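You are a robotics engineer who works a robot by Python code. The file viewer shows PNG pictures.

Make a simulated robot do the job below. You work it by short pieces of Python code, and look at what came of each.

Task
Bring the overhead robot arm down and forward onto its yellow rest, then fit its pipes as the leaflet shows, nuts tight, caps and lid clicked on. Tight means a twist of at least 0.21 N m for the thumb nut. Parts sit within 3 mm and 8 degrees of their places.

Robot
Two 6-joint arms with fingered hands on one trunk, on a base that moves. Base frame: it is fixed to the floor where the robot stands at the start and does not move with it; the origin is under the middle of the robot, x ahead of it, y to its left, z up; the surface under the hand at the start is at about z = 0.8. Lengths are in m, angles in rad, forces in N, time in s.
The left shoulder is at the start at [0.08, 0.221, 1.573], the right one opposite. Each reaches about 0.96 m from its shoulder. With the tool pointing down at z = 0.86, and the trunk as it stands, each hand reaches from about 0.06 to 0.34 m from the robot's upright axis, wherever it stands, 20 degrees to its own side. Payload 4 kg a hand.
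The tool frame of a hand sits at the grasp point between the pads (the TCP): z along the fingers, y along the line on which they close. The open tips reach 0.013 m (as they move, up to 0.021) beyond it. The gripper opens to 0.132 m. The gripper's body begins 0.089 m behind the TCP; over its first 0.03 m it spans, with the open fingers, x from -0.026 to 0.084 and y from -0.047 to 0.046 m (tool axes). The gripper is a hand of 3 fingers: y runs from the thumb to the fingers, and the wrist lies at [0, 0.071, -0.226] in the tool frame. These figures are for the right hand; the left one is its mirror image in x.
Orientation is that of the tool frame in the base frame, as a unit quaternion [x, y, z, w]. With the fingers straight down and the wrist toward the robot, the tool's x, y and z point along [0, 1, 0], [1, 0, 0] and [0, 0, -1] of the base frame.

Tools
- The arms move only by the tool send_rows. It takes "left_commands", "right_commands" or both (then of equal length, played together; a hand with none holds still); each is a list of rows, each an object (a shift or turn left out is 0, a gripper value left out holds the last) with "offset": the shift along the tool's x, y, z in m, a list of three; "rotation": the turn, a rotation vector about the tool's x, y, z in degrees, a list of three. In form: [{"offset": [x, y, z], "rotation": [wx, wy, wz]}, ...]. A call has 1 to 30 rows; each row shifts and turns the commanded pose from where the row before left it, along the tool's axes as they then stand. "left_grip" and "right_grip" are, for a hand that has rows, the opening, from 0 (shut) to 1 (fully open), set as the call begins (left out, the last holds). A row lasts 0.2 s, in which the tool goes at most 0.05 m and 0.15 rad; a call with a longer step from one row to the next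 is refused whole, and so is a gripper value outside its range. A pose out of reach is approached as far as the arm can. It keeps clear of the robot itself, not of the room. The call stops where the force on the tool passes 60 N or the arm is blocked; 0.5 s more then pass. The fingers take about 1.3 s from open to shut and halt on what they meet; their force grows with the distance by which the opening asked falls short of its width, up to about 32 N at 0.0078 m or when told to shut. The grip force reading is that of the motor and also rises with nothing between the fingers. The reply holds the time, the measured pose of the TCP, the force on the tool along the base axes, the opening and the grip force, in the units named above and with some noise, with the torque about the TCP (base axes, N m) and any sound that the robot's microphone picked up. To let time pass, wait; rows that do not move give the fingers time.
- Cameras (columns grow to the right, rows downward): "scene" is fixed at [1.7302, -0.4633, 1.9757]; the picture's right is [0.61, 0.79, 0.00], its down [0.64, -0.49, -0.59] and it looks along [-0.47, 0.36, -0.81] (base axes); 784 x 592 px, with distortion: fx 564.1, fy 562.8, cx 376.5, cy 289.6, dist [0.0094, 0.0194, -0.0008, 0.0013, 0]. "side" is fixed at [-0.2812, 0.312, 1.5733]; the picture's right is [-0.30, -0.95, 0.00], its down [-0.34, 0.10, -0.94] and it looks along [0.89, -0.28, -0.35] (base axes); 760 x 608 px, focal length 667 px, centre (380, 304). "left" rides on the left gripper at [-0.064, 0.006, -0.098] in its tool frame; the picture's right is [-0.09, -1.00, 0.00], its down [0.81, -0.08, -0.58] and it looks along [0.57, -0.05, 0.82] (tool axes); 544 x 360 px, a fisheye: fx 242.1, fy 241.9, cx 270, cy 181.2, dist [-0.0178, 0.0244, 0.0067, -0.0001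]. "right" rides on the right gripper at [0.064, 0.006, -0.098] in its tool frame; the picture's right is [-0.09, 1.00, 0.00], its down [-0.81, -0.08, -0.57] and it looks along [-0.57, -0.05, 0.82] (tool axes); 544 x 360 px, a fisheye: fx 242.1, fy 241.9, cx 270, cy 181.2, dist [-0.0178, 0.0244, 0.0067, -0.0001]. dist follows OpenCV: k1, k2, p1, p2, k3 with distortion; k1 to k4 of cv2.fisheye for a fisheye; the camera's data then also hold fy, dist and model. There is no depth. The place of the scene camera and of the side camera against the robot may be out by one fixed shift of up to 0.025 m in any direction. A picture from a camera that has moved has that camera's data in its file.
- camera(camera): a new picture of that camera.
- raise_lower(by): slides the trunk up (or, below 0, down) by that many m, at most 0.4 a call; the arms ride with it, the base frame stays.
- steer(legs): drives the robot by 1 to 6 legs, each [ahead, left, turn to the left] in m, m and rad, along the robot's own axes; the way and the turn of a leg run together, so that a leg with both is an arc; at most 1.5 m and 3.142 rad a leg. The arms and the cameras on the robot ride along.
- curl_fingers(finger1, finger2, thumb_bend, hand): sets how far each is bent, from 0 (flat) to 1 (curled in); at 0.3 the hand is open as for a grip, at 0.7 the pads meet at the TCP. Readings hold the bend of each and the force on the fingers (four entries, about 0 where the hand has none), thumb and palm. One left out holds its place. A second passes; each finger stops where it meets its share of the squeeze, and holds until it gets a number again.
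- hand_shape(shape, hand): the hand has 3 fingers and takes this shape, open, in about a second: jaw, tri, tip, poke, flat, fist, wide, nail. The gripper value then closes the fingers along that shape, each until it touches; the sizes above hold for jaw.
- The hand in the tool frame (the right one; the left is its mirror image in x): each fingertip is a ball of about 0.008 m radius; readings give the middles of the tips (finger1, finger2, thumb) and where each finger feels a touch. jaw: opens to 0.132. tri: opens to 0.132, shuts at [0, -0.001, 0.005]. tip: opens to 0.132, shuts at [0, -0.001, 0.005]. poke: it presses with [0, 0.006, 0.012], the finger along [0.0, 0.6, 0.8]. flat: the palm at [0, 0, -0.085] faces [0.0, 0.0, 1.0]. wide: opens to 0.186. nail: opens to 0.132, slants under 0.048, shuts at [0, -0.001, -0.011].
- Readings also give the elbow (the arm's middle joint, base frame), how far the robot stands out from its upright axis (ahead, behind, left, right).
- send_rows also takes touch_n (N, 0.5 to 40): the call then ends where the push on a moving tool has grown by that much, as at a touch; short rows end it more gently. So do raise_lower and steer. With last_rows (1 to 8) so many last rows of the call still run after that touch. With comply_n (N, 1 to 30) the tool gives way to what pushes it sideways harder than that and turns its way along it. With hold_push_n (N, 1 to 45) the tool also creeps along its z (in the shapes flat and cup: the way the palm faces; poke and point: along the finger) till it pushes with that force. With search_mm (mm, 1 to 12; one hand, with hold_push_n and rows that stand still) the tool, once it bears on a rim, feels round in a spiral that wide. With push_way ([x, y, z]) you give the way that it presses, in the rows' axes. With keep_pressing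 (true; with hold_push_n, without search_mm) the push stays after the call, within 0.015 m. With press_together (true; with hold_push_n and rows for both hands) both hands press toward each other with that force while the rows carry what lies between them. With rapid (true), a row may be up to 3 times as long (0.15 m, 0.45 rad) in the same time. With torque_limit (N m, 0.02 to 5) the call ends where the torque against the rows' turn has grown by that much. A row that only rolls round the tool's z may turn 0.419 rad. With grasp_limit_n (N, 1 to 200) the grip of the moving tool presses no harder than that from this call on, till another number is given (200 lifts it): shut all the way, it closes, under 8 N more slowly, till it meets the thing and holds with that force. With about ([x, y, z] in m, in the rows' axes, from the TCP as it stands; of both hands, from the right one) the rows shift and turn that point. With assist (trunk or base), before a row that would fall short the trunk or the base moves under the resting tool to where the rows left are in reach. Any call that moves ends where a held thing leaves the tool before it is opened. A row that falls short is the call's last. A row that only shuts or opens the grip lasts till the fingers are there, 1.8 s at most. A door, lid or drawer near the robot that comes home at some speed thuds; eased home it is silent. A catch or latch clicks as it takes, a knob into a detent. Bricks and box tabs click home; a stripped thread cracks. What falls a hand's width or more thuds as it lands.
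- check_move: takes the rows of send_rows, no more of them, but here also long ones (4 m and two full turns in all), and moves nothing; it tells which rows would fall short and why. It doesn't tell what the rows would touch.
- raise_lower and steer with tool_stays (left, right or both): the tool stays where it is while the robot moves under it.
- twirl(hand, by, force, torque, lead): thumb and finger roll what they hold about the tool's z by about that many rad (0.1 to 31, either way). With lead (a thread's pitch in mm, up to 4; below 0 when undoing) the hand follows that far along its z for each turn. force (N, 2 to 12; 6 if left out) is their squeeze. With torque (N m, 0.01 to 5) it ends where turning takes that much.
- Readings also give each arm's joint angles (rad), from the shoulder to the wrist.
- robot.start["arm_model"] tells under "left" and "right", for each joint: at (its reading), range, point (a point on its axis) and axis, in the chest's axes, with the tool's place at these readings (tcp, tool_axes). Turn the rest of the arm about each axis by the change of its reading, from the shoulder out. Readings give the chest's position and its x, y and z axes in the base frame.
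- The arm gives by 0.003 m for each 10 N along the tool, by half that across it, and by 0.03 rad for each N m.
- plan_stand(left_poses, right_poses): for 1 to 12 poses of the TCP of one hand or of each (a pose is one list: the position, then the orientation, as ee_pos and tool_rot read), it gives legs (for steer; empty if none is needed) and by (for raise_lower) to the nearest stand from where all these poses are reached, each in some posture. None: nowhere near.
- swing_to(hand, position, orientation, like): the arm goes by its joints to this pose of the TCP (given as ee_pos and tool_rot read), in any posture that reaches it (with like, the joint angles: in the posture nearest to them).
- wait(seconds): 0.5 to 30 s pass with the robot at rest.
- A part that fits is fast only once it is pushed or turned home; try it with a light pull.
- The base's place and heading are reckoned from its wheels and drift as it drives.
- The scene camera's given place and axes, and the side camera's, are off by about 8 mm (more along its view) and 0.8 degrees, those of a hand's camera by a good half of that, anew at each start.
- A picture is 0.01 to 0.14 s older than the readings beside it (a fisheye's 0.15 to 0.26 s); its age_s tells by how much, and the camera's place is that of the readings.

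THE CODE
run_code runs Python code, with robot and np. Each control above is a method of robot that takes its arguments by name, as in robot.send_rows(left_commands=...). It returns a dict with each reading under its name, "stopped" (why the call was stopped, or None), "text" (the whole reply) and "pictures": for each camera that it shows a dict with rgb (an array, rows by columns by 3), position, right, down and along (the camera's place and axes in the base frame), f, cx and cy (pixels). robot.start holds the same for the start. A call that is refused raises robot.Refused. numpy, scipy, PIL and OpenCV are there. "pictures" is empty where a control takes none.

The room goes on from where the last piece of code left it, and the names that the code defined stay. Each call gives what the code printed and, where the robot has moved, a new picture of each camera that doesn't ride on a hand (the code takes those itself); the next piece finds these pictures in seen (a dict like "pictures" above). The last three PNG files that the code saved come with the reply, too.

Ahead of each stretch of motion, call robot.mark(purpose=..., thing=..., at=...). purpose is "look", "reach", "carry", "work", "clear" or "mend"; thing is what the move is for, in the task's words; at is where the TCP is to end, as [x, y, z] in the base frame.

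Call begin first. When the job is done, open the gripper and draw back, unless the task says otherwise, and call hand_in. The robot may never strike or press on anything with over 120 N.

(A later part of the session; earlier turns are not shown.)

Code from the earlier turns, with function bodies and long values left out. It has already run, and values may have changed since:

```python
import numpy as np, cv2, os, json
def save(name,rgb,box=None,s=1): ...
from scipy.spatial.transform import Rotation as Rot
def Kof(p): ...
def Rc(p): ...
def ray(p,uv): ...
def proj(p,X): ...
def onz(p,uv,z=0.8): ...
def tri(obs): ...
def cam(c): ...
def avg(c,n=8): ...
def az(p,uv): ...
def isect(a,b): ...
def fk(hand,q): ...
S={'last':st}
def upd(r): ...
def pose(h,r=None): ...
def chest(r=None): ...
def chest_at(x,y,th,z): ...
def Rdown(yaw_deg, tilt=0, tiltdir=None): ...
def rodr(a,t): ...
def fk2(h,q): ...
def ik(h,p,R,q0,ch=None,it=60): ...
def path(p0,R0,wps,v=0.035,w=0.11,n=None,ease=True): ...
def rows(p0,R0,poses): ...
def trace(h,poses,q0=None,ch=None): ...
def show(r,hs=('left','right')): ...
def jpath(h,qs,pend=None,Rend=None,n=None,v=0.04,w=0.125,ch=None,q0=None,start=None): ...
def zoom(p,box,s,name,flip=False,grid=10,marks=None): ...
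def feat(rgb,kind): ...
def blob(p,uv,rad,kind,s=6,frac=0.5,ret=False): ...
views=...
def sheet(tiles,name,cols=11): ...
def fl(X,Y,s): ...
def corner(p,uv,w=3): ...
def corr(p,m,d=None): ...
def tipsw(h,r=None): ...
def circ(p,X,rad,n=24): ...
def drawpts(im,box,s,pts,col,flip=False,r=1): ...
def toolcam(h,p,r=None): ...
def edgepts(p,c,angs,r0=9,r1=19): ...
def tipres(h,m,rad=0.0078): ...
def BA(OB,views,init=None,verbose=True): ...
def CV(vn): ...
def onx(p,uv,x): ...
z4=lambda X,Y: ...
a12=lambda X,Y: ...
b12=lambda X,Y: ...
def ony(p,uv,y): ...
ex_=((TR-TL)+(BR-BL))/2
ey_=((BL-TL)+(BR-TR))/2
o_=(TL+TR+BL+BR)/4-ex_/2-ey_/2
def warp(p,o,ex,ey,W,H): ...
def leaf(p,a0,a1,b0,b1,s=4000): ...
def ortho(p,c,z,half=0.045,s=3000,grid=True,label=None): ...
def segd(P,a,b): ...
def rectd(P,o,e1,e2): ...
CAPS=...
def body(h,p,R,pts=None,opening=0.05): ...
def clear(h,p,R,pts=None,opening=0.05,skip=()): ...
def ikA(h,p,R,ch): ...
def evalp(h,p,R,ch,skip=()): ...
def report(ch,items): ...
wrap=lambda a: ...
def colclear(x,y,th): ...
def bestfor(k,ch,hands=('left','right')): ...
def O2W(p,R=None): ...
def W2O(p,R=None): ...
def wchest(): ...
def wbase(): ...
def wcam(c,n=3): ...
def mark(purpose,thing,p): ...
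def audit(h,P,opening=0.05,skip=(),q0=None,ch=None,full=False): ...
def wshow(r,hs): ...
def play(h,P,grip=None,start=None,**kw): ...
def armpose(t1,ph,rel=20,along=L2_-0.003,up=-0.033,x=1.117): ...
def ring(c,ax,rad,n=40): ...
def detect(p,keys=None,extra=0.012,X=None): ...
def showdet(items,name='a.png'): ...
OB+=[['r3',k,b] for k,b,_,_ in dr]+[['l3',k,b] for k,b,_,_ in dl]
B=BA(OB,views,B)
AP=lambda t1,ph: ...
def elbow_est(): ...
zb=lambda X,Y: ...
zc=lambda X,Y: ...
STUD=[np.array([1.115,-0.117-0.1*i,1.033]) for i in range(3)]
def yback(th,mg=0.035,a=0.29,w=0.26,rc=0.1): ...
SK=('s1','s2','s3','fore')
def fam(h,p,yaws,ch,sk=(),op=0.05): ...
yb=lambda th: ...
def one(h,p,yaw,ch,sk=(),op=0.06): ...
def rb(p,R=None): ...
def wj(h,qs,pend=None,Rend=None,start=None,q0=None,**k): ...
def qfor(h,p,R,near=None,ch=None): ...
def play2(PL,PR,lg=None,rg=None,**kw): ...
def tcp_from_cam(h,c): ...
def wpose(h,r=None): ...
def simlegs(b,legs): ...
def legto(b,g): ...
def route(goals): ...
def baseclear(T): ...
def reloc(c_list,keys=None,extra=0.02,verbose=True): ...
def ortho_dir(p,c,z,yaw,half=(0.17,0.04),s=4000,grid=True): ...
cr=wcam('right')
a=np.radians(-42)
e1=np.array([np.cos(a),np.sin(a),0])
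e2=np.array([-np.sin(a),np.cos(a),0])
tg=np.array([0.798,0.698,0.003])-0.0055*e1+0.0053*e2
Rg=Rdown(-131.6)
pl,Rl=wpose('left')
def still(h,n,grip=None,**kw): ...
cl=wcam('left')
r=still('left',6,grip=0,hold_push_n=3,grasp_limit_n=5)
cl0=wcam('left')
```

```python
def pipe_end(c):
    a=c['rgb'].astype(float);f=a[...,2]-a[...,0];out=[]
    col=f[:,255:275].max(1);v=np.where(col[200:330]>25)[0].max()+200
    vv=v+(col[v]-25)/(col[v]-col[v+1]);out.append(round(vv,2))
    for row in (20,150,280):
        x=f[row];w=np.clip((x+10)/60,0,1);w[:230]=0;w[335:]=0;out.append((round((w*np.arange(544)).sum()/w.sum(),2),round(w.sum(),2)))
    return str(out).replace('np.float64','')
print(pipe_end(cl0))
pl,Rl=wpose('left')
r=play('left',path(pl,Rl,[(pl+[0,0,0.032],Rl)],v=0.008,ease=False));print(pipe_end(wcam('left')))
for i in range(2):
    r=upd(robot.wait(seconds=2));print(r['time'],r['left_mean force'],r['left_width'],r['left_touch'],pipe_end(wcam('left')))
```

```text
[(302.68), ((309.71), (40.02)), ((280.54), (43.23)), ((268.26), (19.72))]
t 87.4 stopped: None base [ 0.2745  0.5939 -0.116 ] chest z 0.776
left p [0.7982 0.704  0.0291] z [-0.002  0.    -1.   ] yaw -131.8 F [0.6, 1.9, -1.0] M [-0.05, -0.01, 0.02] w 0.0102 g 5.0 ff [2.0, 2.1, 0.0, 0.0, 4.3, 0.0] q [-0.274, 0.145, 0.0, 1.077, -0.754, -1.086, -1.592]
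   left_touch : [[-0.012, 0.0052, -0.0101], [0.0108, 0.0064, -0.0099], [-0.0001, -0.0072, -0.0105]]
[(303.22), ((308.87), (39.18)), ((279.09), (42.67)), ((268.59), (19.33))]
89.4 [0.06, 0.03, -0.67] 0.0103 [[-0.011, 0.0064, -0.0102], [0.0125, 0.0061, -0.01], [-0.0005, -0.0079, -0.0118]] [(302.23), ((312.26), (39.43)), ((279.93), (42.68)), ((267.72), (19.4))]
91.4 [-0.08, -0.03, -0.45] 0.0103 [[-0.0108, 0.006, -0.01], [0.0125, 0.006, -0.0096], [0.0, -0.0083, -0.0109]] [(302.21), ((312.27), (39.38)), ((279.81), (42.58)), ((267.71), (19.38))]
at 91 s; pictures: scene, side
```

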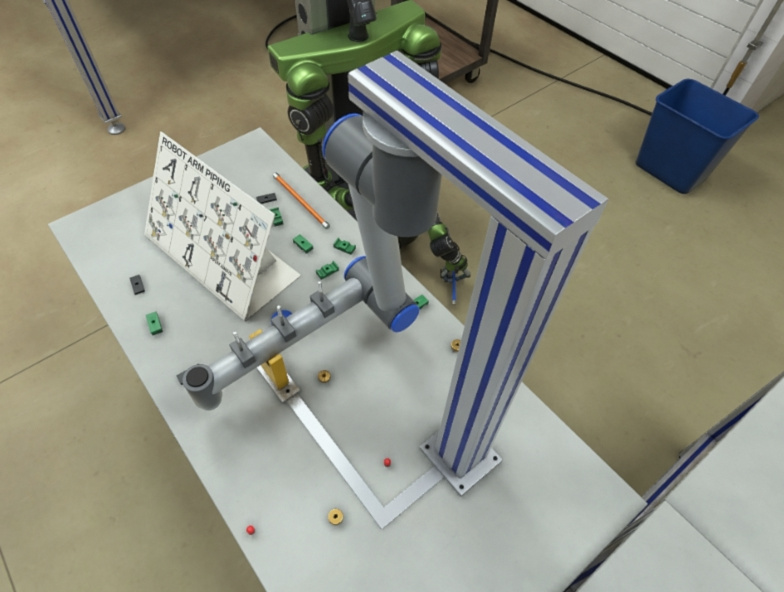

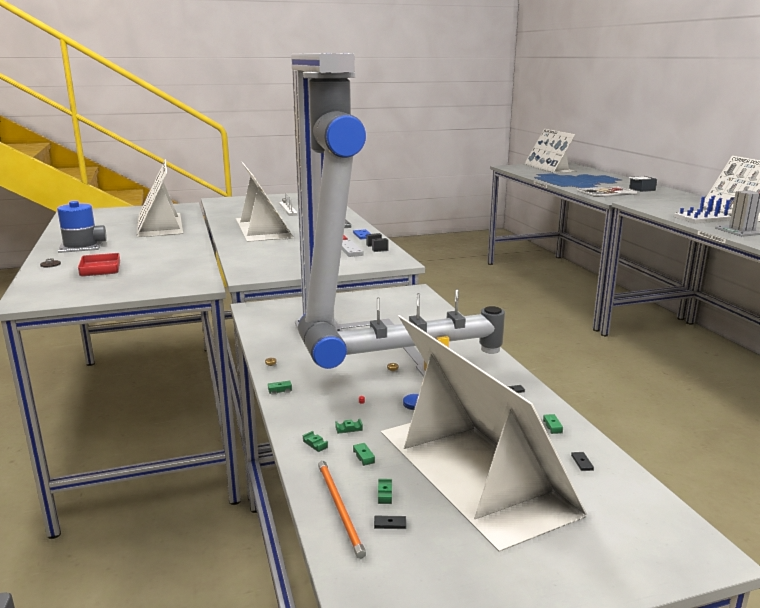

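```python
def table_for(x,th,z):
    ch=chest_at(x,yb(th),np.radians(th),z);d={}
    for i in range(3): d['s%d'%(i+1)]=min(one('right',[1.115,STUD[i][1],zz],180,ch,SK) for zz in(0.975,1.05))
    for k,ys in dict(g3=(86,),g4=(-159,),g6=(161,),g5=(-174,),pl3=(161,-19)).items(): d[k]=max(one('right',[*B['X'][k][:2],0.815],yy,ch) for yy in ys)
    d['or']=max(one('right',[xx,0.09,0.80],90,ch,op=0.02)+(xx,) for xx in(0.733,0.639))
    d['blue']=max(one('right',[xx,0.133,0.80],-90,ch,op=0.02)+(xx,) for xx in(0.953,1.047))
    d['lay']=min(one('left',[1.0,0.133,zz],90,ch) for zz in(0.80,0.88))
    d['g2']=one('left',[*B['X']['g2'][:2],0.815],180,ch)
    d['orP']=one('right',[1.1315,-0.17,0.98],180,ch,SK)
    return d
for x,th,z in [(0.9,-45,1.48),(0.925,-45,1.48),(0.95,-45,1.48),(0.95,-45,1.51),(0.9,-38,1.5),(0.875,-38,1.48)]:
    print(x,th,z,round(yb(th),3),str(table_for(x,th,z)).replace('np.float64',''))
```

```text
0.9 -45 1.48 0.516 {'s1': (0.34, 180, (2.3)), 's2': (0.38, 180, (2.0)), 's3': (-1, 180, 0), 'g3': (0.67, 86, (-2.3)), 'g4': (0.39, -159, (1.3)), 'g6': (0.36, 161, (1.4)), 'g5': (0.25, -174, (1.3)), 'pl3': (0.51, -19, (-1.5)), 'or': (0.53, 90, (2.5), 0.733), 'blue': (0.07, -90, (0.9), 1.047), 'lay': (0.18, 90, (-2.8)), 'g2': (0.11, 180, (-1.4)), 'orP': (0.55, 180, (2.1))}
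0.925 -45 1.48 0.516 {'s1': (0.31, 180, (2.3)), 's2': (0.38, 180, (2.0)), 's3': (0.39, 180, (1.7)), 'g3': (0.61, 86, (-2.4)), 'g4': (0.33, -159, (1.3)), 'g6': (0.32, 161, (1.3)), 'g5': (0.25, -174, (1.3)), 'pl3': (0.55, -19, (-1.6)), 'or': (0.5, 90, (2.3), 0.733), 'blue': (0.04, -90, (0.8), 1.047), 'lay': (0.25, 90, (-2.8)), 'g2': (0.11, 180, (-1.4)), 'orP': (0.51, 180, (2.1))}
0.95 -45 1.48 0.516 {'s1': (0.27, 180, (2.2)), 's2': (0.34, 180, (2.1)), 's3': (0.39, 180, (1.8)), 'g3': (0.51, 86, (-2.5)), 'g4': (0.26, -159, (1.2)), 'g6': (0.28, 161, (1.3)), 'g5': (0.24, -174, (1.2)), 'pl3': (0.59, -19, (-1.6)), 'or': (0.39, 90, (2.2), 0.733), 'blue': (0.02, -90, (0.8), 1.047), 'lay': (0.31, 90, (-2.7)), 'g2': (0.11, 180, (-1.4)), 'orP': (0.47, 180, (2.1))}
0.95 -45 1.51 0.516 {'s1': (0.34, 180, (2.2)), 's2': (0.38, 180, (1.9)), 's3': (-1, 180, 0), 'g3': (0.55, 86, (-2.4)), 'g4': (0.33, -159, (1.1)), 'g6': (0.36, 161, (1.2)), 'g5': (0.25, -174, (1.2)), 'pl3': (0.59, -19, (-1.6)), 'or': (0.39, 90, (2.1), 0.733), 'blue': (0.1, -90, (0.7), 1.047), 'lay': (0.34, 90, (-2.7)), 'g2': (0.11, 180, (-1.3)), 'orP': (0.54, 180, (2.0))}
0.9 -38 1.5 0.514 {'s1': (0.34, 180, (2.2)), 's2': (0.38, 180, (2.0)), 's3': (0.39, 180, (1.7)), 'g3': (0.66, 86, (-2.3)), 'g4': (0.37, -159, (1.2)), 'g6': (0.33, 161, (1.3)), 'g5': (0.25, -174, (1.2)), 'pl3': (0.51, -19, (-1.6)), 'or': (0.33, 90, (2.2), 0.733), 'blue': (0.11, -90, (0.8), 1.047), 'lay': (0.15, 90, (-2.9)), 'g2': (0.11, 180, (-1.4)), 'orP': (0.54, 180, (2.1))}
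0.875 -38 1.48 0.514 {'s1': (0.33, 180, (2.3)), 's2': (0.38, 180, (2.0)), 's3': (0.39, 180, (1.8)), 'g3': (0.67, 86, (-2.3)), 'g4': (0.4, -159, (1.3)), 'g6': (0.35, 161, (1.3)), 'g5': (0.25, -174, (1.3)), 'pl3': (0.52, -19, (-1.6)), 'or': (0.47, 90, (2.4), 0.733), 'blue': (0.08, -90, (0.9), 1.047), 'lay': (0.07, 90, (-2.9)), 'g2': (0.11, 180, (-1.5)), 'orP': (0.54, 180, (2.1))}
at 91 s; pictures: none, as the robot has not moved
```

```python
mark('mend','blue pipe',[1.0,0.133,0.81])
r=upd(robot.raise_lower(by=0.4));wshow(r,['left']);print(pipe_end(wcam('left')))
if r['stopped'] is None and r['left_width']>0.009:
    r=upd(robot.raise_lower(by=0.305));wshow(r,['left','right']);print(pipe_end(wcam('left')))
cl=wcam('left');save('l.png',cl['rgb'][::-1,::-1],None,2)
A_=np.array([0.925,0.518,np.radians(-42)])
def fromA(p,R):
    Rz=Rot.from_euler('z',-A_[2]).as_matrix();return rb(Rz@(np.array(p)-[A_[0],A_[1],0]),Rz@R)
tr_=fromA([0.74,0.02,1.0],Rdown(50));tl=rb([0.44,0.08,0.89],Rdown(-140))
pl,Rl=wpose('left');pr,Rr=wpose('right')
PR=path(pr,Rr,[(0.5*(pr+tr_[0])+[0.04,-0.04,0],Rdown(85,10,-20)),tr_]);PL=path(pl,Rl,[tl],n=len(PR));print(tr_[0],tl[0])
audit('left',PL,0.02);audit('right',PR,0.09)
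```

```text
t 96.9 stopped: None base [ 0.2745  0.5939 -0.116 ] chest z 1.1721
left p [0.7984 0.705  0.4291] z [-0.002  0.    -1.   ] yaw -131.7 F [-0.1, 0.3, -1.2] M [0.02, -0.02, 0.01] w 0.0103 g 4.7 ff [2.2, 1.8, 0.1, 0.0, 4.2, 0.1] q [-0.274, 0.138, 0.0, 1.094, -0.75, -1.094, -1.6]
   left_touch : [[-0.0108, 0.0056, -0.0099], [0.0115, 0.0061, -0.0098], [0.0001, -0.008, -0.0114]]
[(302.29), ((312.26), (39.32)), ((278.54), (45.22)), ((267.61), (19.78))]
t 101.1 stopped: None base [ 0.2745  0.5939 -0.116 ] chest z 1.4804
left p [0.799  0.7038 0.7331] z [-0.002 -0.001 -1.   ] yaw -131.8 F [0.7, 0.6, -0.1] M [-0.01, 0.01, -0.01] w 0.0107 g 5.5 ff [2.0, 2.2, 0.1, 0.0, 4.1, 0.0] q [-0.276, 0.145, 0.0, 1.073, -0.754, -1.086, -1.59]
right p [0.7039 0.3728 1.0541] z [ 0.339 -0.042 -0.94 ] yaw 83.2 F [0.0, -0.5, -0.3] M [0.01, 0.01, -0.03] w 0.0917 g 0.1 ff [0.0, 0.0, 0.0, 0.0, 0.0, 0.0] q [-0.396, -0.072, 0.0, 2.248, -0.871, -2.002, -1.494]
   left_touch : [[-0.0114, 0.0062, -0.0113], [0.0107, 0.0068, -0.0112], [0.0, -0.0073, -0.0108]]
[(303.48), ((310.35), (39.33)), ((277.78), (47.35)), ((273.93), (26.17))]
[0.4118 0.0807 1.    ] [0.7208 0.6224 0.89  ]
left rows 14 ikerr 0.0 jointmargin 0.53 max dq 0.08 clear (0.0, 'hand-table', 0) qend [-0.55 -0.06  0.    1.77 -0.66 -1.48 -1.92]
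right rows 14 ikerr 0.0 jointmargin 0.04 max dq 0.14 clear (0.184, 'fing-leaf', 11) qend [ 1.06 -0.35  0.    2.36 -0.31 -1.38 -2.7 ]
at 101 s; pictures: scene, side, l.png
```

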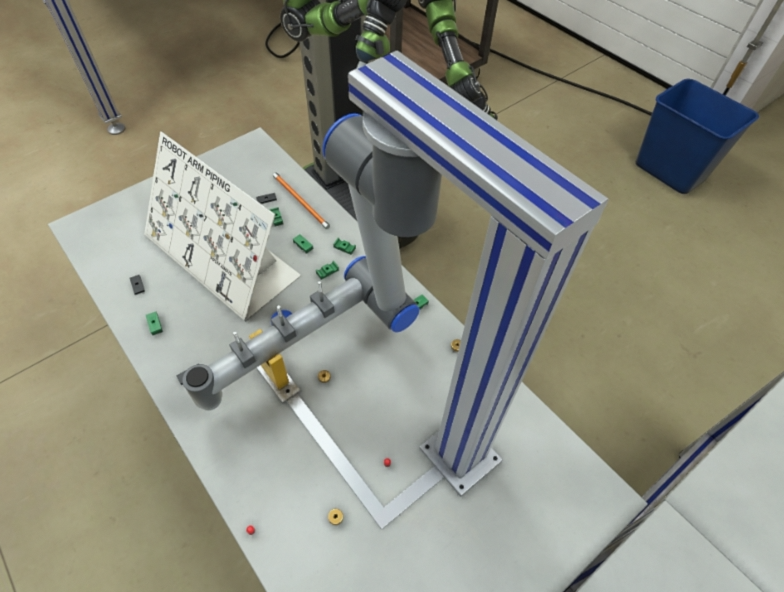

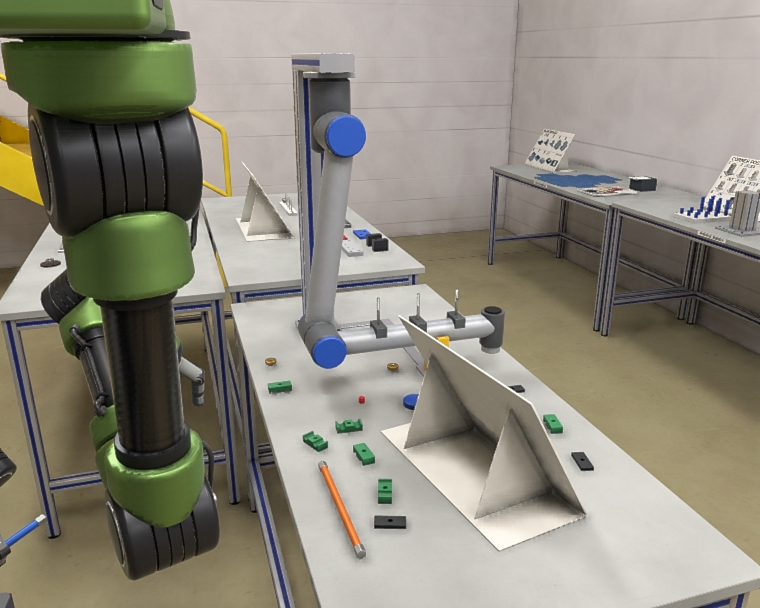

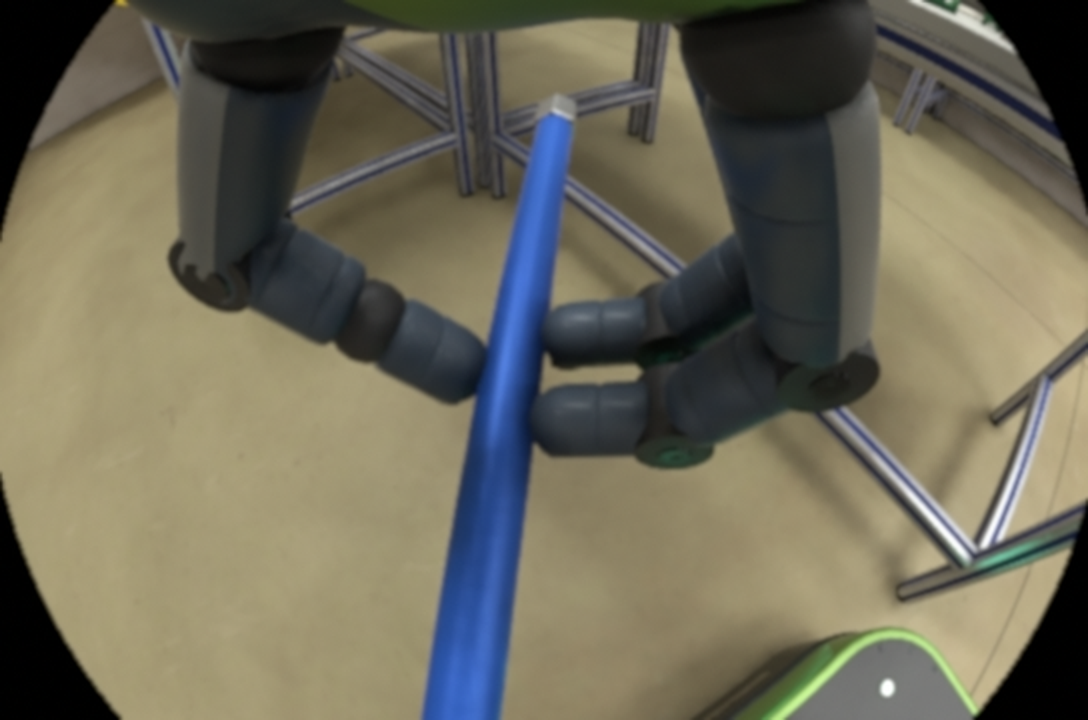

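```python
def clear(h,p,R,pts=None,opening=0.05,skip=()):
    P,r,nm=body(h,p,R,pts,opening);best=(9,'')
    D={k:segd(P,a,b)-c for k,(a,b,c) in CAPS.items() if k not in skip}
    D['leaf']=rectd(P,o_,ex_,ey_)-.003
    for k,(b_) in enumerate([(0.8355,-0.0855,0.803),(0.588,-0.133,0.803)]): D['sup%d'%k]=segd(P,b_,o_+ex_*(0.8,0.2)[k]+ey_*0.2)-.003
    dy=np.maximum(np.maximum(-0.515-P[:,1],P[:,1]-0.172),0);tb=np.where(dy==0,P[:,2]-0.802,np.hypot(dy,np.maximum(P[:,2]-0.802,0)));tb[5:13]=1;D['table']=tb
    for k,d in D.items():
        d=d-r;i=d.argmin()
        if d[i]<best[0]: best=(round(float(d[i]),3),nm[i]+'-'+k)
    return best
r=play2(PL,PR)
legs=route([(0.62,0.575,np.radians(-22)),tuple(A_)]);T=simlegs(wbase(),legs);print(np.round(legs,3),baseclear(T))
if r['stopped'] is None and r['left_width']>0.009:
    r=upd(robot.steer(legs=legs));wshow(r,['left','right'])
    r=upd(robot.wait(seconds=0.5))
cr=wcam('right');cl=wcam('left')
save('l.png',cl['rgb'][::-1,::-1],None,1.5);save('r.png',cr['rgb'][::-1,::-1],None,2)
dr=detect(cr,extra=0.02);dl=detect(cl,extra=0.02)
for k,b,uv,_ in dr+dl: print(k,(b-uv).round(1))
```

```text
t 105.1 stopped: None base [ 0.2745  0.5939 -0.116 ] chest z 1.4786
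left p [0.7185 0.6227 0.8902] z [-0.001  0.006 -1.   ] yaw -146.4 F [-0.2, -0.4, -0.6] M [0.0, -0.02, 0.0] w 0.0108 g 5.2 ff [2.6, 2.7, 0.1, 0.1, 5.4, 0.1] q [-0.555, -0.073, 0.0, 1.791, -0.665, -1.485, -1.909]
right p [0.4124 0.0809 0.9997] z [ 0.001  0.    -1.   ] yaw 85.4 F [0.2, 0.3, 0.5] M [0.05, 0.01, 0.02] w 0.0917 g 0.2 ff [0.1, 0.0, 0.0, 0.1, 0.0, 0.0] q [1.077, -0.358, 0.0, 2.368, -0.293, -1.374, -2.719]
   left_touch : [[-0.0117, 0.0058, -0.0104], [0.0105, 0.0062, -0.01], [0.0004, -0.0075, -0.0121]]
[[ 0.34   0.067 -0.268]
 [ 0.29   0.114 -0.349]] 0.03931510048686847
t 109.8 stopped: None base [ 0.9315  0.5162 -0.731 ] chest z 1.48
left p [1.3104 0.2856 0.8893] z [ 0.003  0.004 -1.   ] yaw 178.3 F [0.1, 0.2, -0.8] M [-0.04, -0.01, 0.0] w 0.0108 g 5.2 ff [1.9, 2.2, 0.0, 0.0, 4.4, 0.0] q [-0.555, -0.073, 0.0, 1.791, -0.665, -1.485, -1.909]
right p [0.7447 0.0211 1.0002] z [-0.001  0.    -1.   ] yaw 50.2 F [0.0, -0.6, 0.3] M [-0.01, 0.02, 0.02] w 0.0917 g 0.1 ff [0.1, 0.0, 0.0, 0.0, 0.1, 0.0] q [1.077, -0.358, 0.0, 2.368, -0.295, -1.374, -2.719]
   left_touch : [[-0.0115, 0.0057, -0.0091], [0.0115, 0.0056, -0.0102], [-0.0007, -0.0073, -0.0107]]
cap1 [ 2.8 -0.7]
g3 [-2.9  4.4]
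g4 [ 2.5 -9.2]
g5 [ 3.2 -0.4]
g6 [ 2.6 -0.7]
lid [3.2 0.3]
nut1 [2.7 0. ]
nut3 [ 5.2 -1.6]
pl3 [3.4 0.7]
cap2 [ 0.8 -0.2]
g3 [-0.2 -1. ]
g4 [-0.1 -1.3]
g5 [ 0.3 -0.6]
nut1 [ 0.7 -0.5]
at 110 s; pictures: scene, side, l.png, r.png
```

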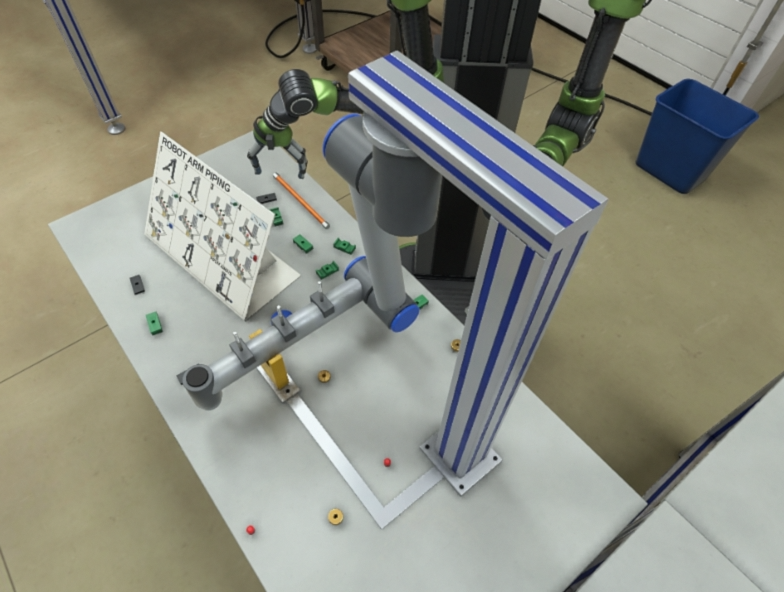

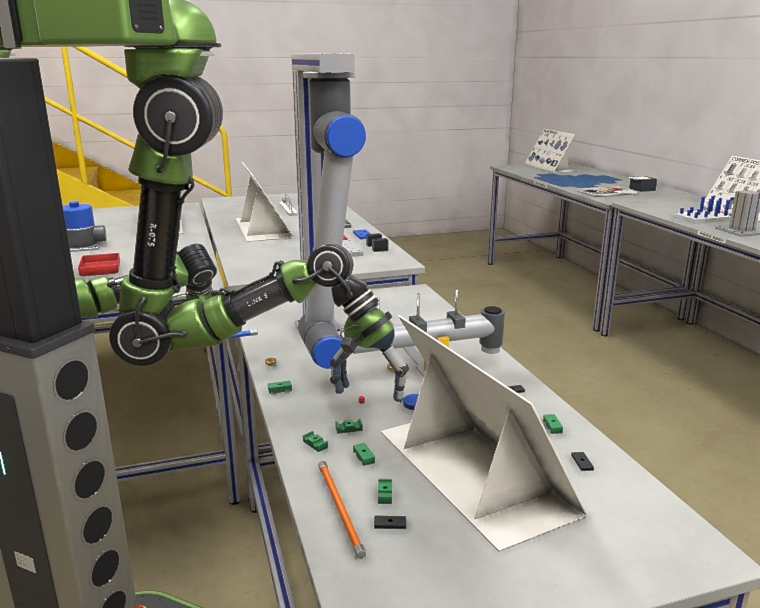

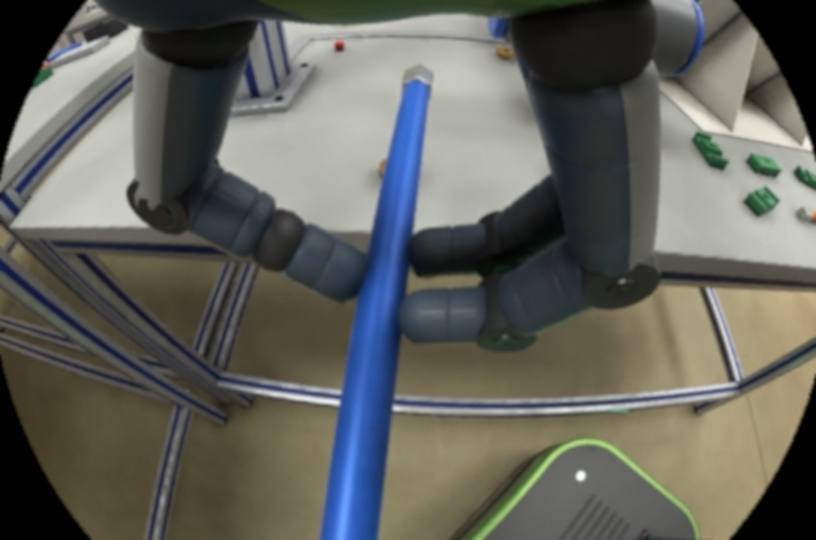

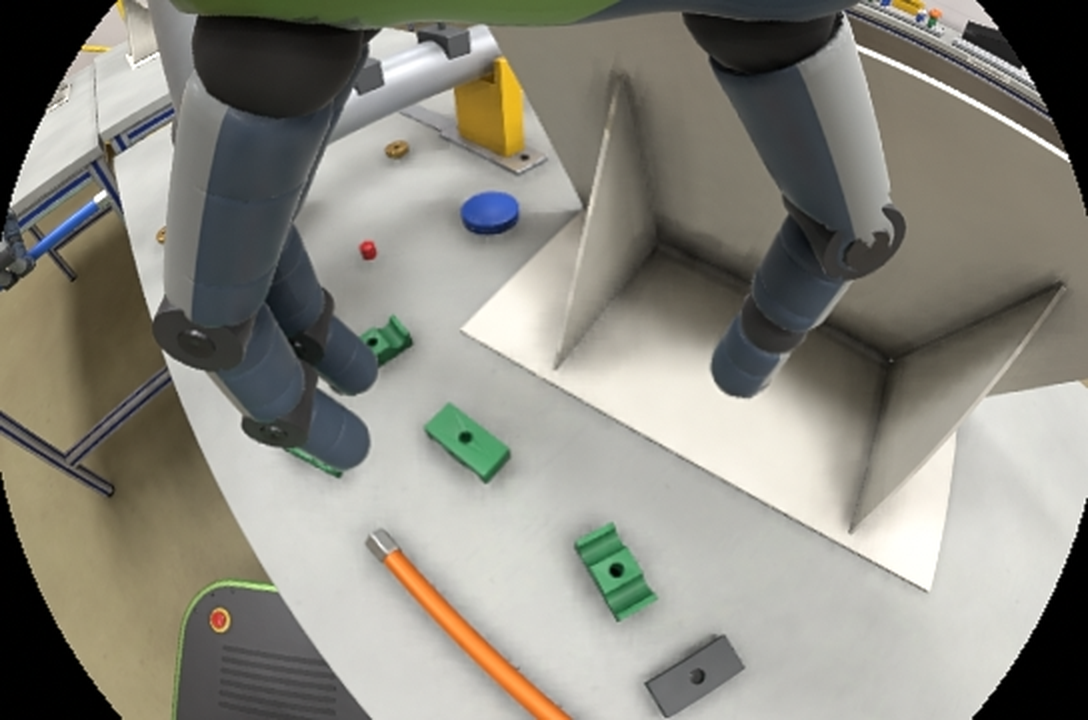

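```python
views['r5']=('right',3,cr['raw']);views['l5']=('left',3,cl['raw'])
OB+=[['r5',k,b] for k,b,_,_ in dr if k in('cap1','g5','g6','lid','nut1','pl3')]+[['l5',k,b,0.5] for k,b,_,_ in dl]
B=BA(OB,views,B);S['d']=B['d'][3].copy();print(wbase())
for k in('g3','g4','g5','g6','pl3','cap1','lid'): print(k,B['X'][k])
cr=wcam('right',6)
save('a.png',np.hstack([ortho(cr,B['X'][k],z,0.04,6000,label=k) for k,z in(('g6',0.816),('g5',0.816),('pl3',0.8065))]))
b=proj(cr,B['X']['g6']);zoom(cr,(b[0]-35,b[1]-35,b[0]+35,b[1]+35),10,'b.png',flip=True)
pl,Rl=wpose('left');lay=np.array([1.0,0.133,0.80])
PL=path(pl,Rl,[(np.array([1.10,0.2,0.875]),Rdown(115)),(lay+[0,0,0.025],Rdown(90))],v=0.03);audit('left',PL,0.02,full=False)
```

```text
scene [17.7671 -6.6743 -1.2033] [-0.5894  0.0434  0.5273]
side [-9.5921  9.2957 -7.8759] [0.1353 0.331  0.1011]
left [-6.1717  4.9744  0.8603] [-0.7184 -0.0165 -0.4612]
right [-0.9289  1.2788 -4.8714] [ 0.0201 -0.1646  0.374 ]
drift [None, array([ 0.0009, -0.0069, -0.0141]), array([ 0.0061, -0.0073, -0.0141]), array([ 0.0069, -0.0016, -0.0154])] table dz 0.0019019960940210015
sc0 rms 0.16  []
sd2 rms 0.16  []
l0 rms 0.11 [-0.2  0.6  0.4 -1.2  0.2 -1.3] []
r0 rms 0.27 [-0.2  0.8  0.9 -1.8 -2.4  0.1] []
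l1 rms 0.16 [ 0.4 -0.3  0.3  0.9  1.5  0.5] []
r1 rms 0.2 [-0.1 -0.4  0.2 -1.4  0.4  0.8] []
l2 rms 0.21 [-1.2  0.5 -0.1 -0.4 -2.1 -0.4] []
r2 rms 0.16 [ 1.1 -0.3 -0.3  1.3  2.4  0.8] []
r3 rms 0.19 [-0.1 -0.5 -0.1  1.5  0.7 -0.4] []
l3 rms 0.25 [ 0.   0.8 -0.2 -1.4  0.2  0.2] []
r5 rms 0.13 [-0.3  0.2 -0.1  0.6 -1.2  0.5] []
l5 rms 0.2 [ 0.2 -0.1 -0.3  0.1 -0.1 -0.7] []
[ 0.9316  0.5124 -0.7354]
g3 [0.9446 0.0045 0.8087]
g4 [0.9065 0.0868 0.8089]
g5 [0.8297 0.0032 0.8098]
g6 [0.6996 0.0008 0.8096]
pl3 [0.6187 0.0181 0.8034]
cap1 [ 1.0523 -0.056   0.8084]
lid [ 1.0056 -0.1737  0.8081]
left rows 16 ikerr 0.0 jointmargin 0.28 max dq 0.11 clear (0.063, 'fing-elbow', 13) qend [-1.14  0.19  0.    1.29 -0.27 -0.82 -2.72]
at 110 s; pictures: a.png, b.png
```

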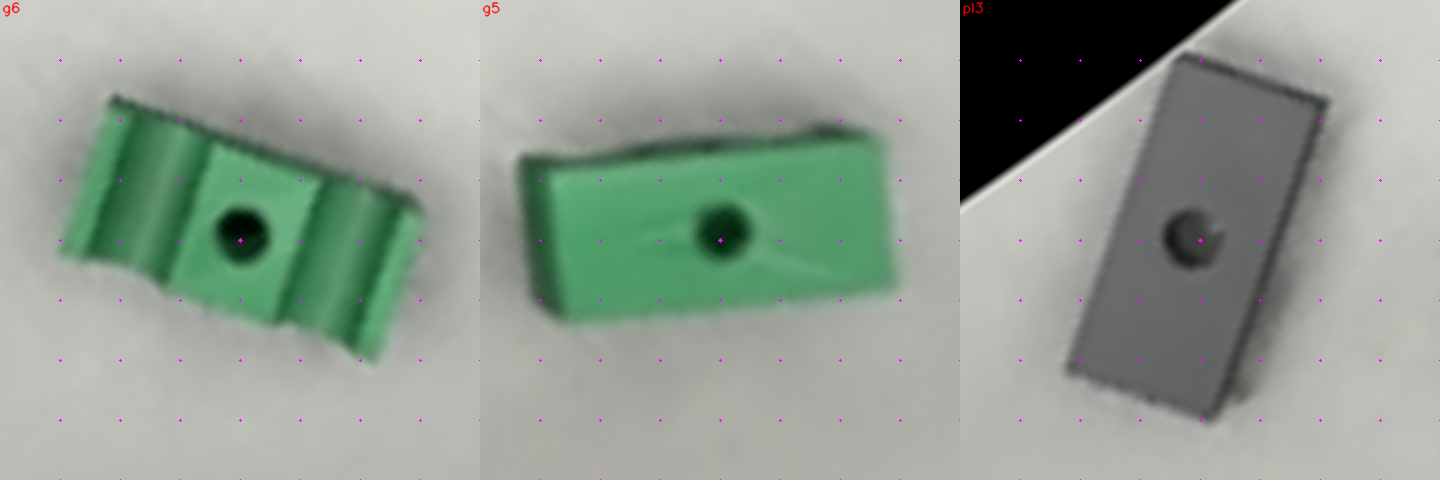

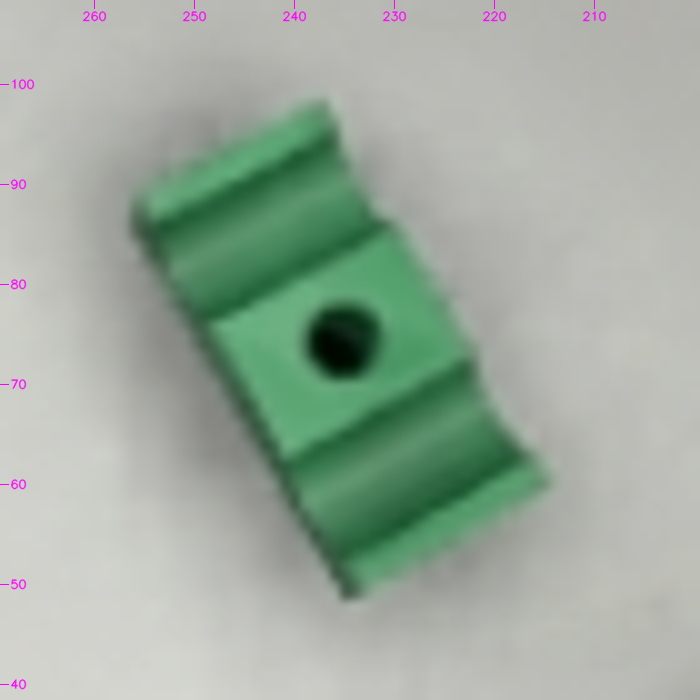

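```python
mark('mend','blue pipe',lay)
PL=path(pl,Rl,[(np.array([1.11,0.2,0.875]),Rdown(118)),(lay+[0.004,0.003,0.035],Rdown(91)),(lay+[0,0,0.008],Rdown(90))],v=0.03)
r=play('left',PL)
pl,Rl=wpose('left')
if r['stopped'] is None:
    r=play('left',path(pl,Rl,[(np.r_[pl[:2],0.795],Rl)],v=0.002,ease=False),touch_n=1.5)
cl=wcam('left');save('l.png',cl['rgb'][::-1,::-1],None,1.5)
```

```text
t 114.1 stopped: None base [ 0.9316  0.5124 -0.7354] chest z 1.4803
left p [0.9999 0.1337 0.8085] z [ 0.001 -0.002 -1.   ] yaw 90.0 F [0.3, 0.1, -0.5] M [0.04, -0.01, 0.01] w 0.0098 g 5.0 ff [2.0, 1.7, 0.1, 0.0, 3.9, 0.1] q [-1.154, 0.183, 0.0, 1.255, -0.29, -0.784, -2.686]
   left_touch : [[-0.0108, 0.0044, -0.0103], [0.0122, 0.006, -0.0086], [-0.0003, -0.0076, -0.0115]]
t 116.1 stopped: stopped in row 7 (left hand): the force on the tool changed by as much as was asked; the commanded pose now lies on the row's line, as far along as the tool got base [ 0.9316  0.5124 -0.7354] chest z 1.4803
left p [0.9991 0.1322 0.7988] z [ 0.001 -0.002 -1.   ] yaw 90.1 F [0.2, -0.2, 0.0] M [-0.03, -0.01, -0.02] w 0.0103 g 4.8 ff [2.5, 2.4, 0.0, 0.1, 4.6, 0.0] q [-1.155, 0.194, 0.0, 1.213, -0.302, -0.752, -2.669]
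   left_touch : [[-0.0111, 0.0056, -0.0095], [0.0125, 0.006, -0.0101], [-0.0004, -0.0079, -0.0114]]
   stopped in row 7 (left hand) : the force on the tool changed by as much as was asked; the commanded pose now lies on the row's line, as far along as the tool got
at 116 s; pictures: scene, side, l.png
```

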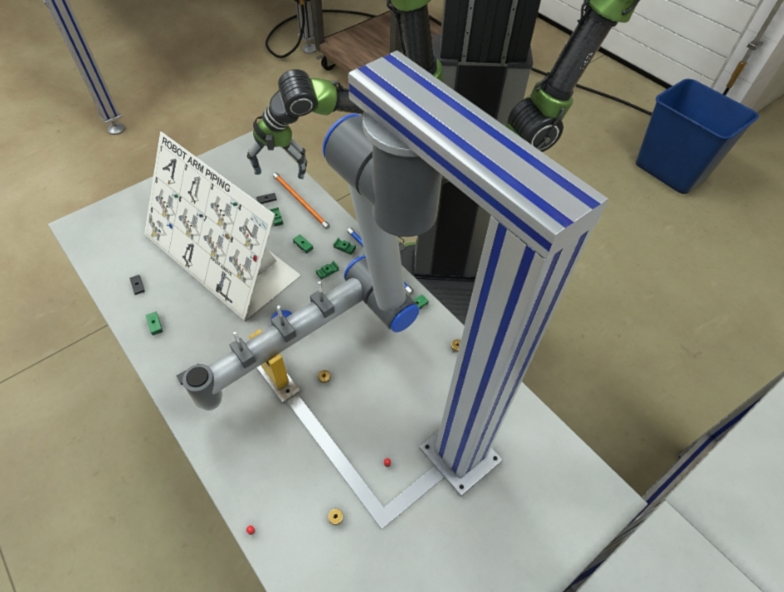

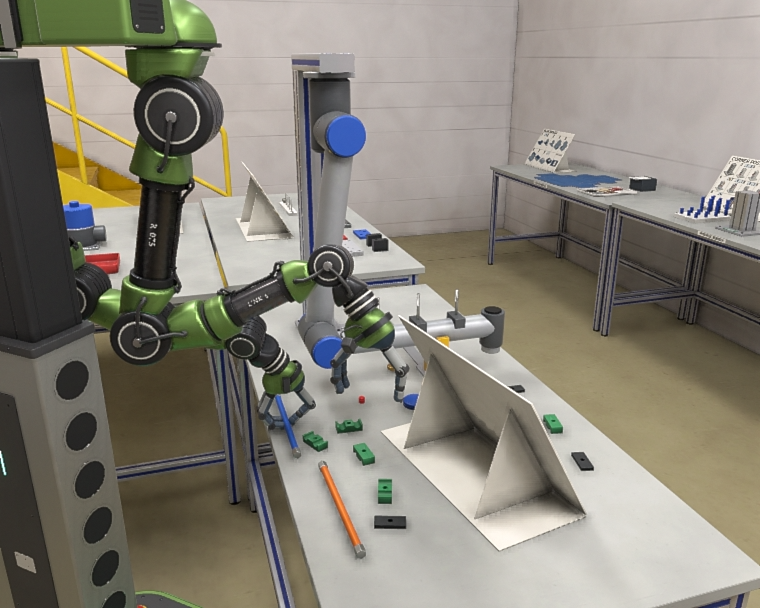

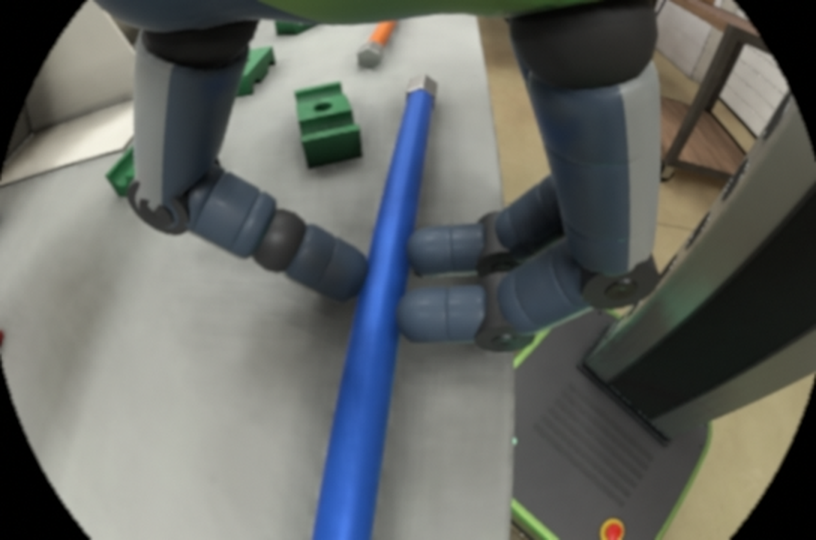

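```python
pl,Rl=wpose('left');pr,Rr=wpose('right')
park=(np.array([1.30,0.24,0.95]),Rdown(175))
PL=[(pl,Rl)]*3+path(pl,Rl,[(pl+[0,0.0,0.04],Rl),(np.array([1.12,0.22,0.92]),Rdown(120)),park],v=0.035)
g3=B['X']['g3'];pre=(np.array([g3[0],g3[1],0.865]),Rdown(86))
PR=[(pr,Rr)]*8+path(pr,Rr,[(np.array([0.89,0.02,0.94]),Rdown(75)),pre],v=0.032)
audit('left',PL,0.03);audit('right',PR+[(np.array([g3[0],g3[1],0.815]),Rdown(86))],0.075);print(len(PL),len(PR))
def selfclear(PL,PR):
    n=max(len(PL),len(PR));PL=list(PL)+[PL[-1]]*(n-len(PL));PR=list(PR)+[PR[-1]]*(n-len(PR));ch=wchest();m=9
    for a,b,ta,tb in zip(PL,PR,trace('left',PL,None,ch),trace('right',PR,None,ch)):
        A,ra,_=body('left',*a,ta[2],0.08);B_,rb_,_=body('right',*b,tb[2],0.08)
        m=min(m,(np.linalg.norm(A[:,None]-B_[None],axis=2)-ra[:,None]-rb_[None]).min())
    return round(m,3)
print(selfclear(PL,PR))
mark('reach','lower clamp half',[g3[0],g3[1],0.816])
r=play2(PL,PR+[PR[-1]]*2,lg=0.22,rg=0.57)
cr=wcam('right',4);save('r.png',cr['rgb'][::-1,::-1],None,2)
save('a.png',ortho_dir(cr,g3,0.816,86,(0.04,0.03),10000))
```

```text
left rows 20 ikerr 0.0001 jointmargin 0.3 max dq 0.14 clear (0.06, 'hand-table', 0) qend [-0.59  0.04  0.    1.84 -0.65 -1.6  -2.02]
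right rows 19 ikerr 0.0001 jointmargin 0.2 max dq 0.16 clear (0.068, 'hand-elbow', 18) qend [ 0.37 -0.33  0.    1.8  -0.44 -0.89 -2.43]
20 18
0.076
t 119.7 stopped: None base [ 0.9316  0.5124 -0.7354] chest z 1.4799
left p [1.1244 0.2204 0.9231] z [-0.002  0.004 -1.   ] yaw 120.9 F [0.3, 0.0, 0.1] M [0.0, 0.01, -0.01] w 0.029 g 0.1 ff [0.0, 0.1, 0.1, 0.1, 0.1, 0.1] q [-0.981, -0.089, 0.0, 1.906, -0.436, -1.272, -2.445]
right p [0.7848 0.0204 0.9934] z [-0.004  0.001 -1.   ] yaw 55.9 F [-0.1, 0.0, -0.4] M [-0.01, -0.01, -0.03] w 0.0743 g 0.2 ff [0.1, 0.0, 0.0, 0.0, 0.0, 0.0] q [0.909, -0.401, 0.0, 2.374, -0.335, -1.356, -2.656]
   right hand out of reach, approached as far as the arm can : row 10 (row 10: the arm would meet the robot's body; short by 0.004 m and 0.017 rad)
at 120 s; pictures: scene, side, r.png, a.png
```

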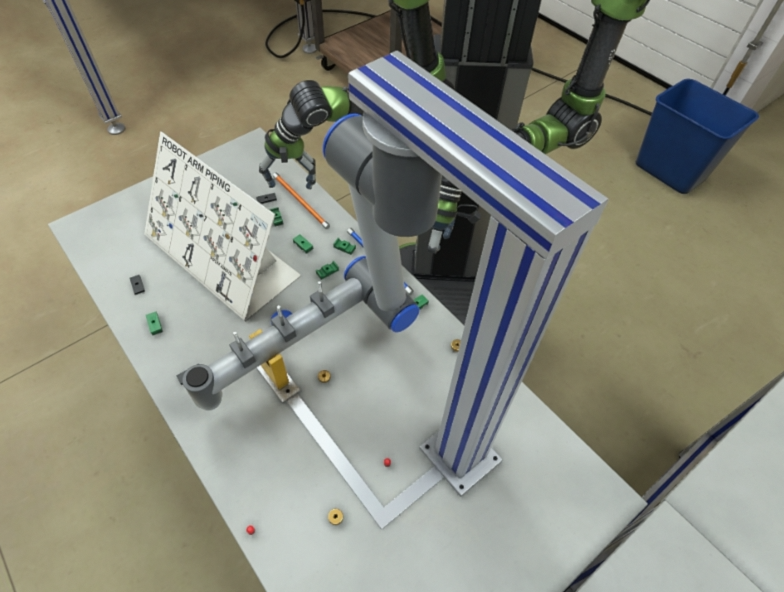

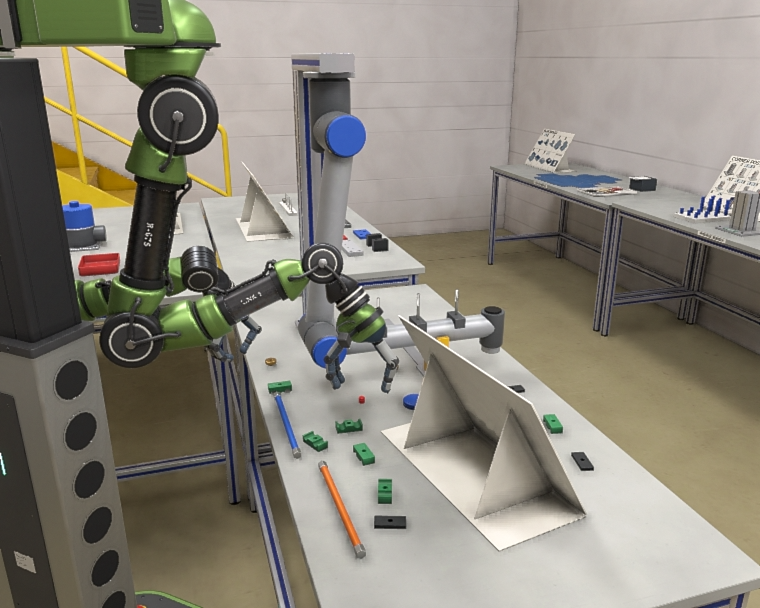

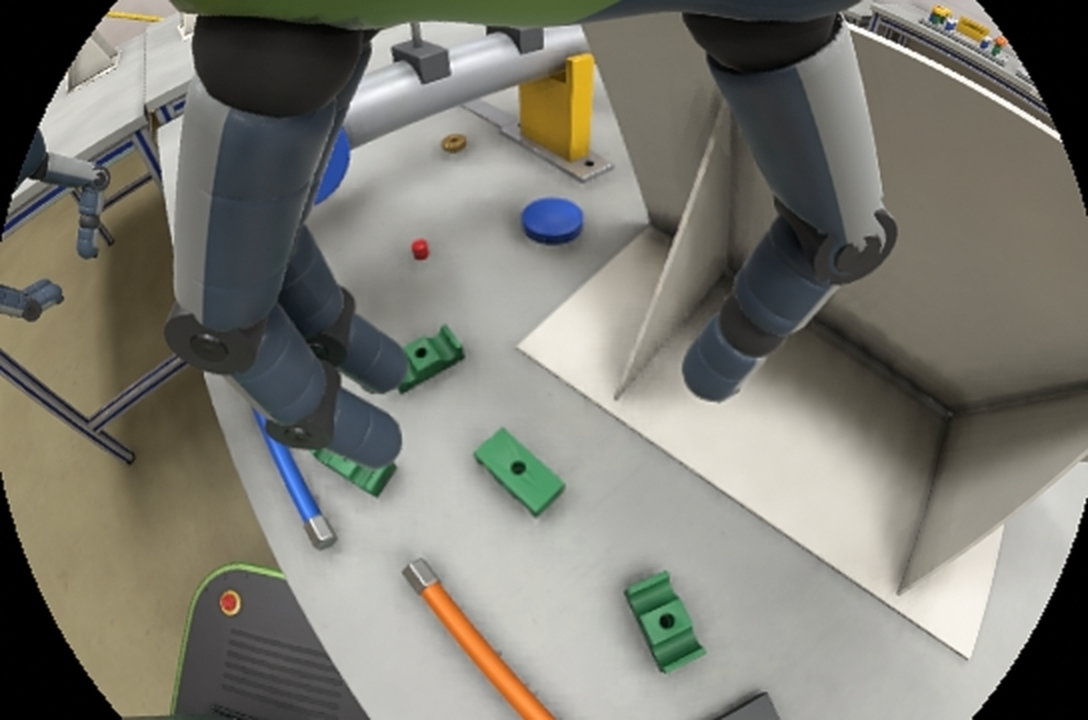

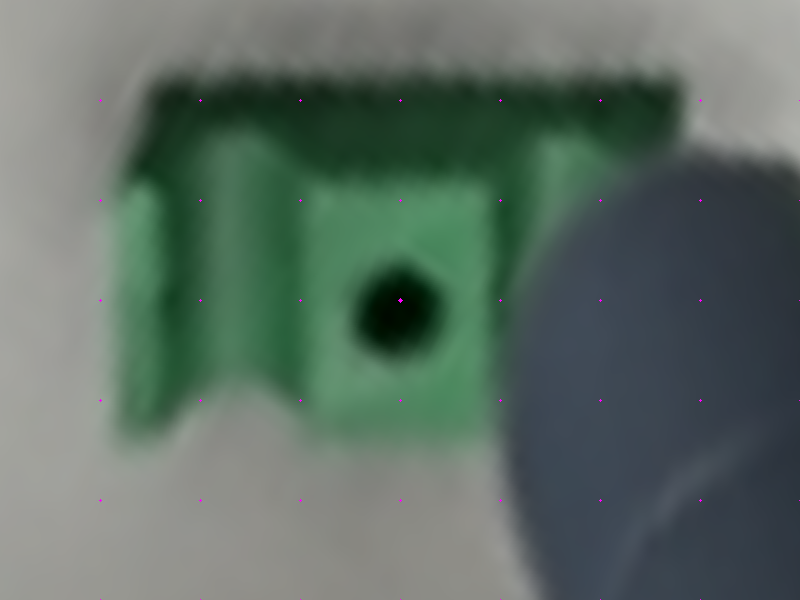

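```python
def chk(**a):
    t=robot.check_move(**a)['text'];ok=t.startswith('every row is in reach')
    if not ok: print('CHECK:',t[:600])
    return ok
def chkP(h,P,start=None):
    p0,R0=start or wpose(h);rw=rows(p0,R0,P)
    if len(rw)>30:
        idx=np.unique(np.linspace(0,len(P)-1,30).round().astype(int));rw=rows(p0,R0,[P[i] for i in idx])
    return chk(**{h+'_commands':rw})
pl,Rl=wpose('left');pr,Rr=wpose('right')
pre=(np.array([g3[0]+0.0008,g3[1],0.865]),Rdown(86))
for via in [(np.array([0.85,-0.005,0.95]),Rdown(62)),(np.array([0.85,-0.015,0.93]),Rdown(60))]:
    PR=path(pr,Rr,[via,pre],v=0.03);audit('right',PR,0.075);print(chkP('right',PR+[(pre[0]-[0,0,0.05],pre[1])]))
```

```text
right rows 9 ikerr 0.0 jointmargin 0.23 max dq 0.08 clear (0.044, 'fing-sup0', 4) qend [ 0.37 -0.35  0.    1.96 -0.4  -1.02 -2.5 ]
True
right rows 9 ikerr 0.0 jointmargin 0.24 max dq 0.08 clear (0.03, 'fing-sup0', 4) qend [ 0.37 -0.35  0.    1.96 -0.4  -1.02 -2.5 ]
True
at 120 s; pictures: scene, side
```

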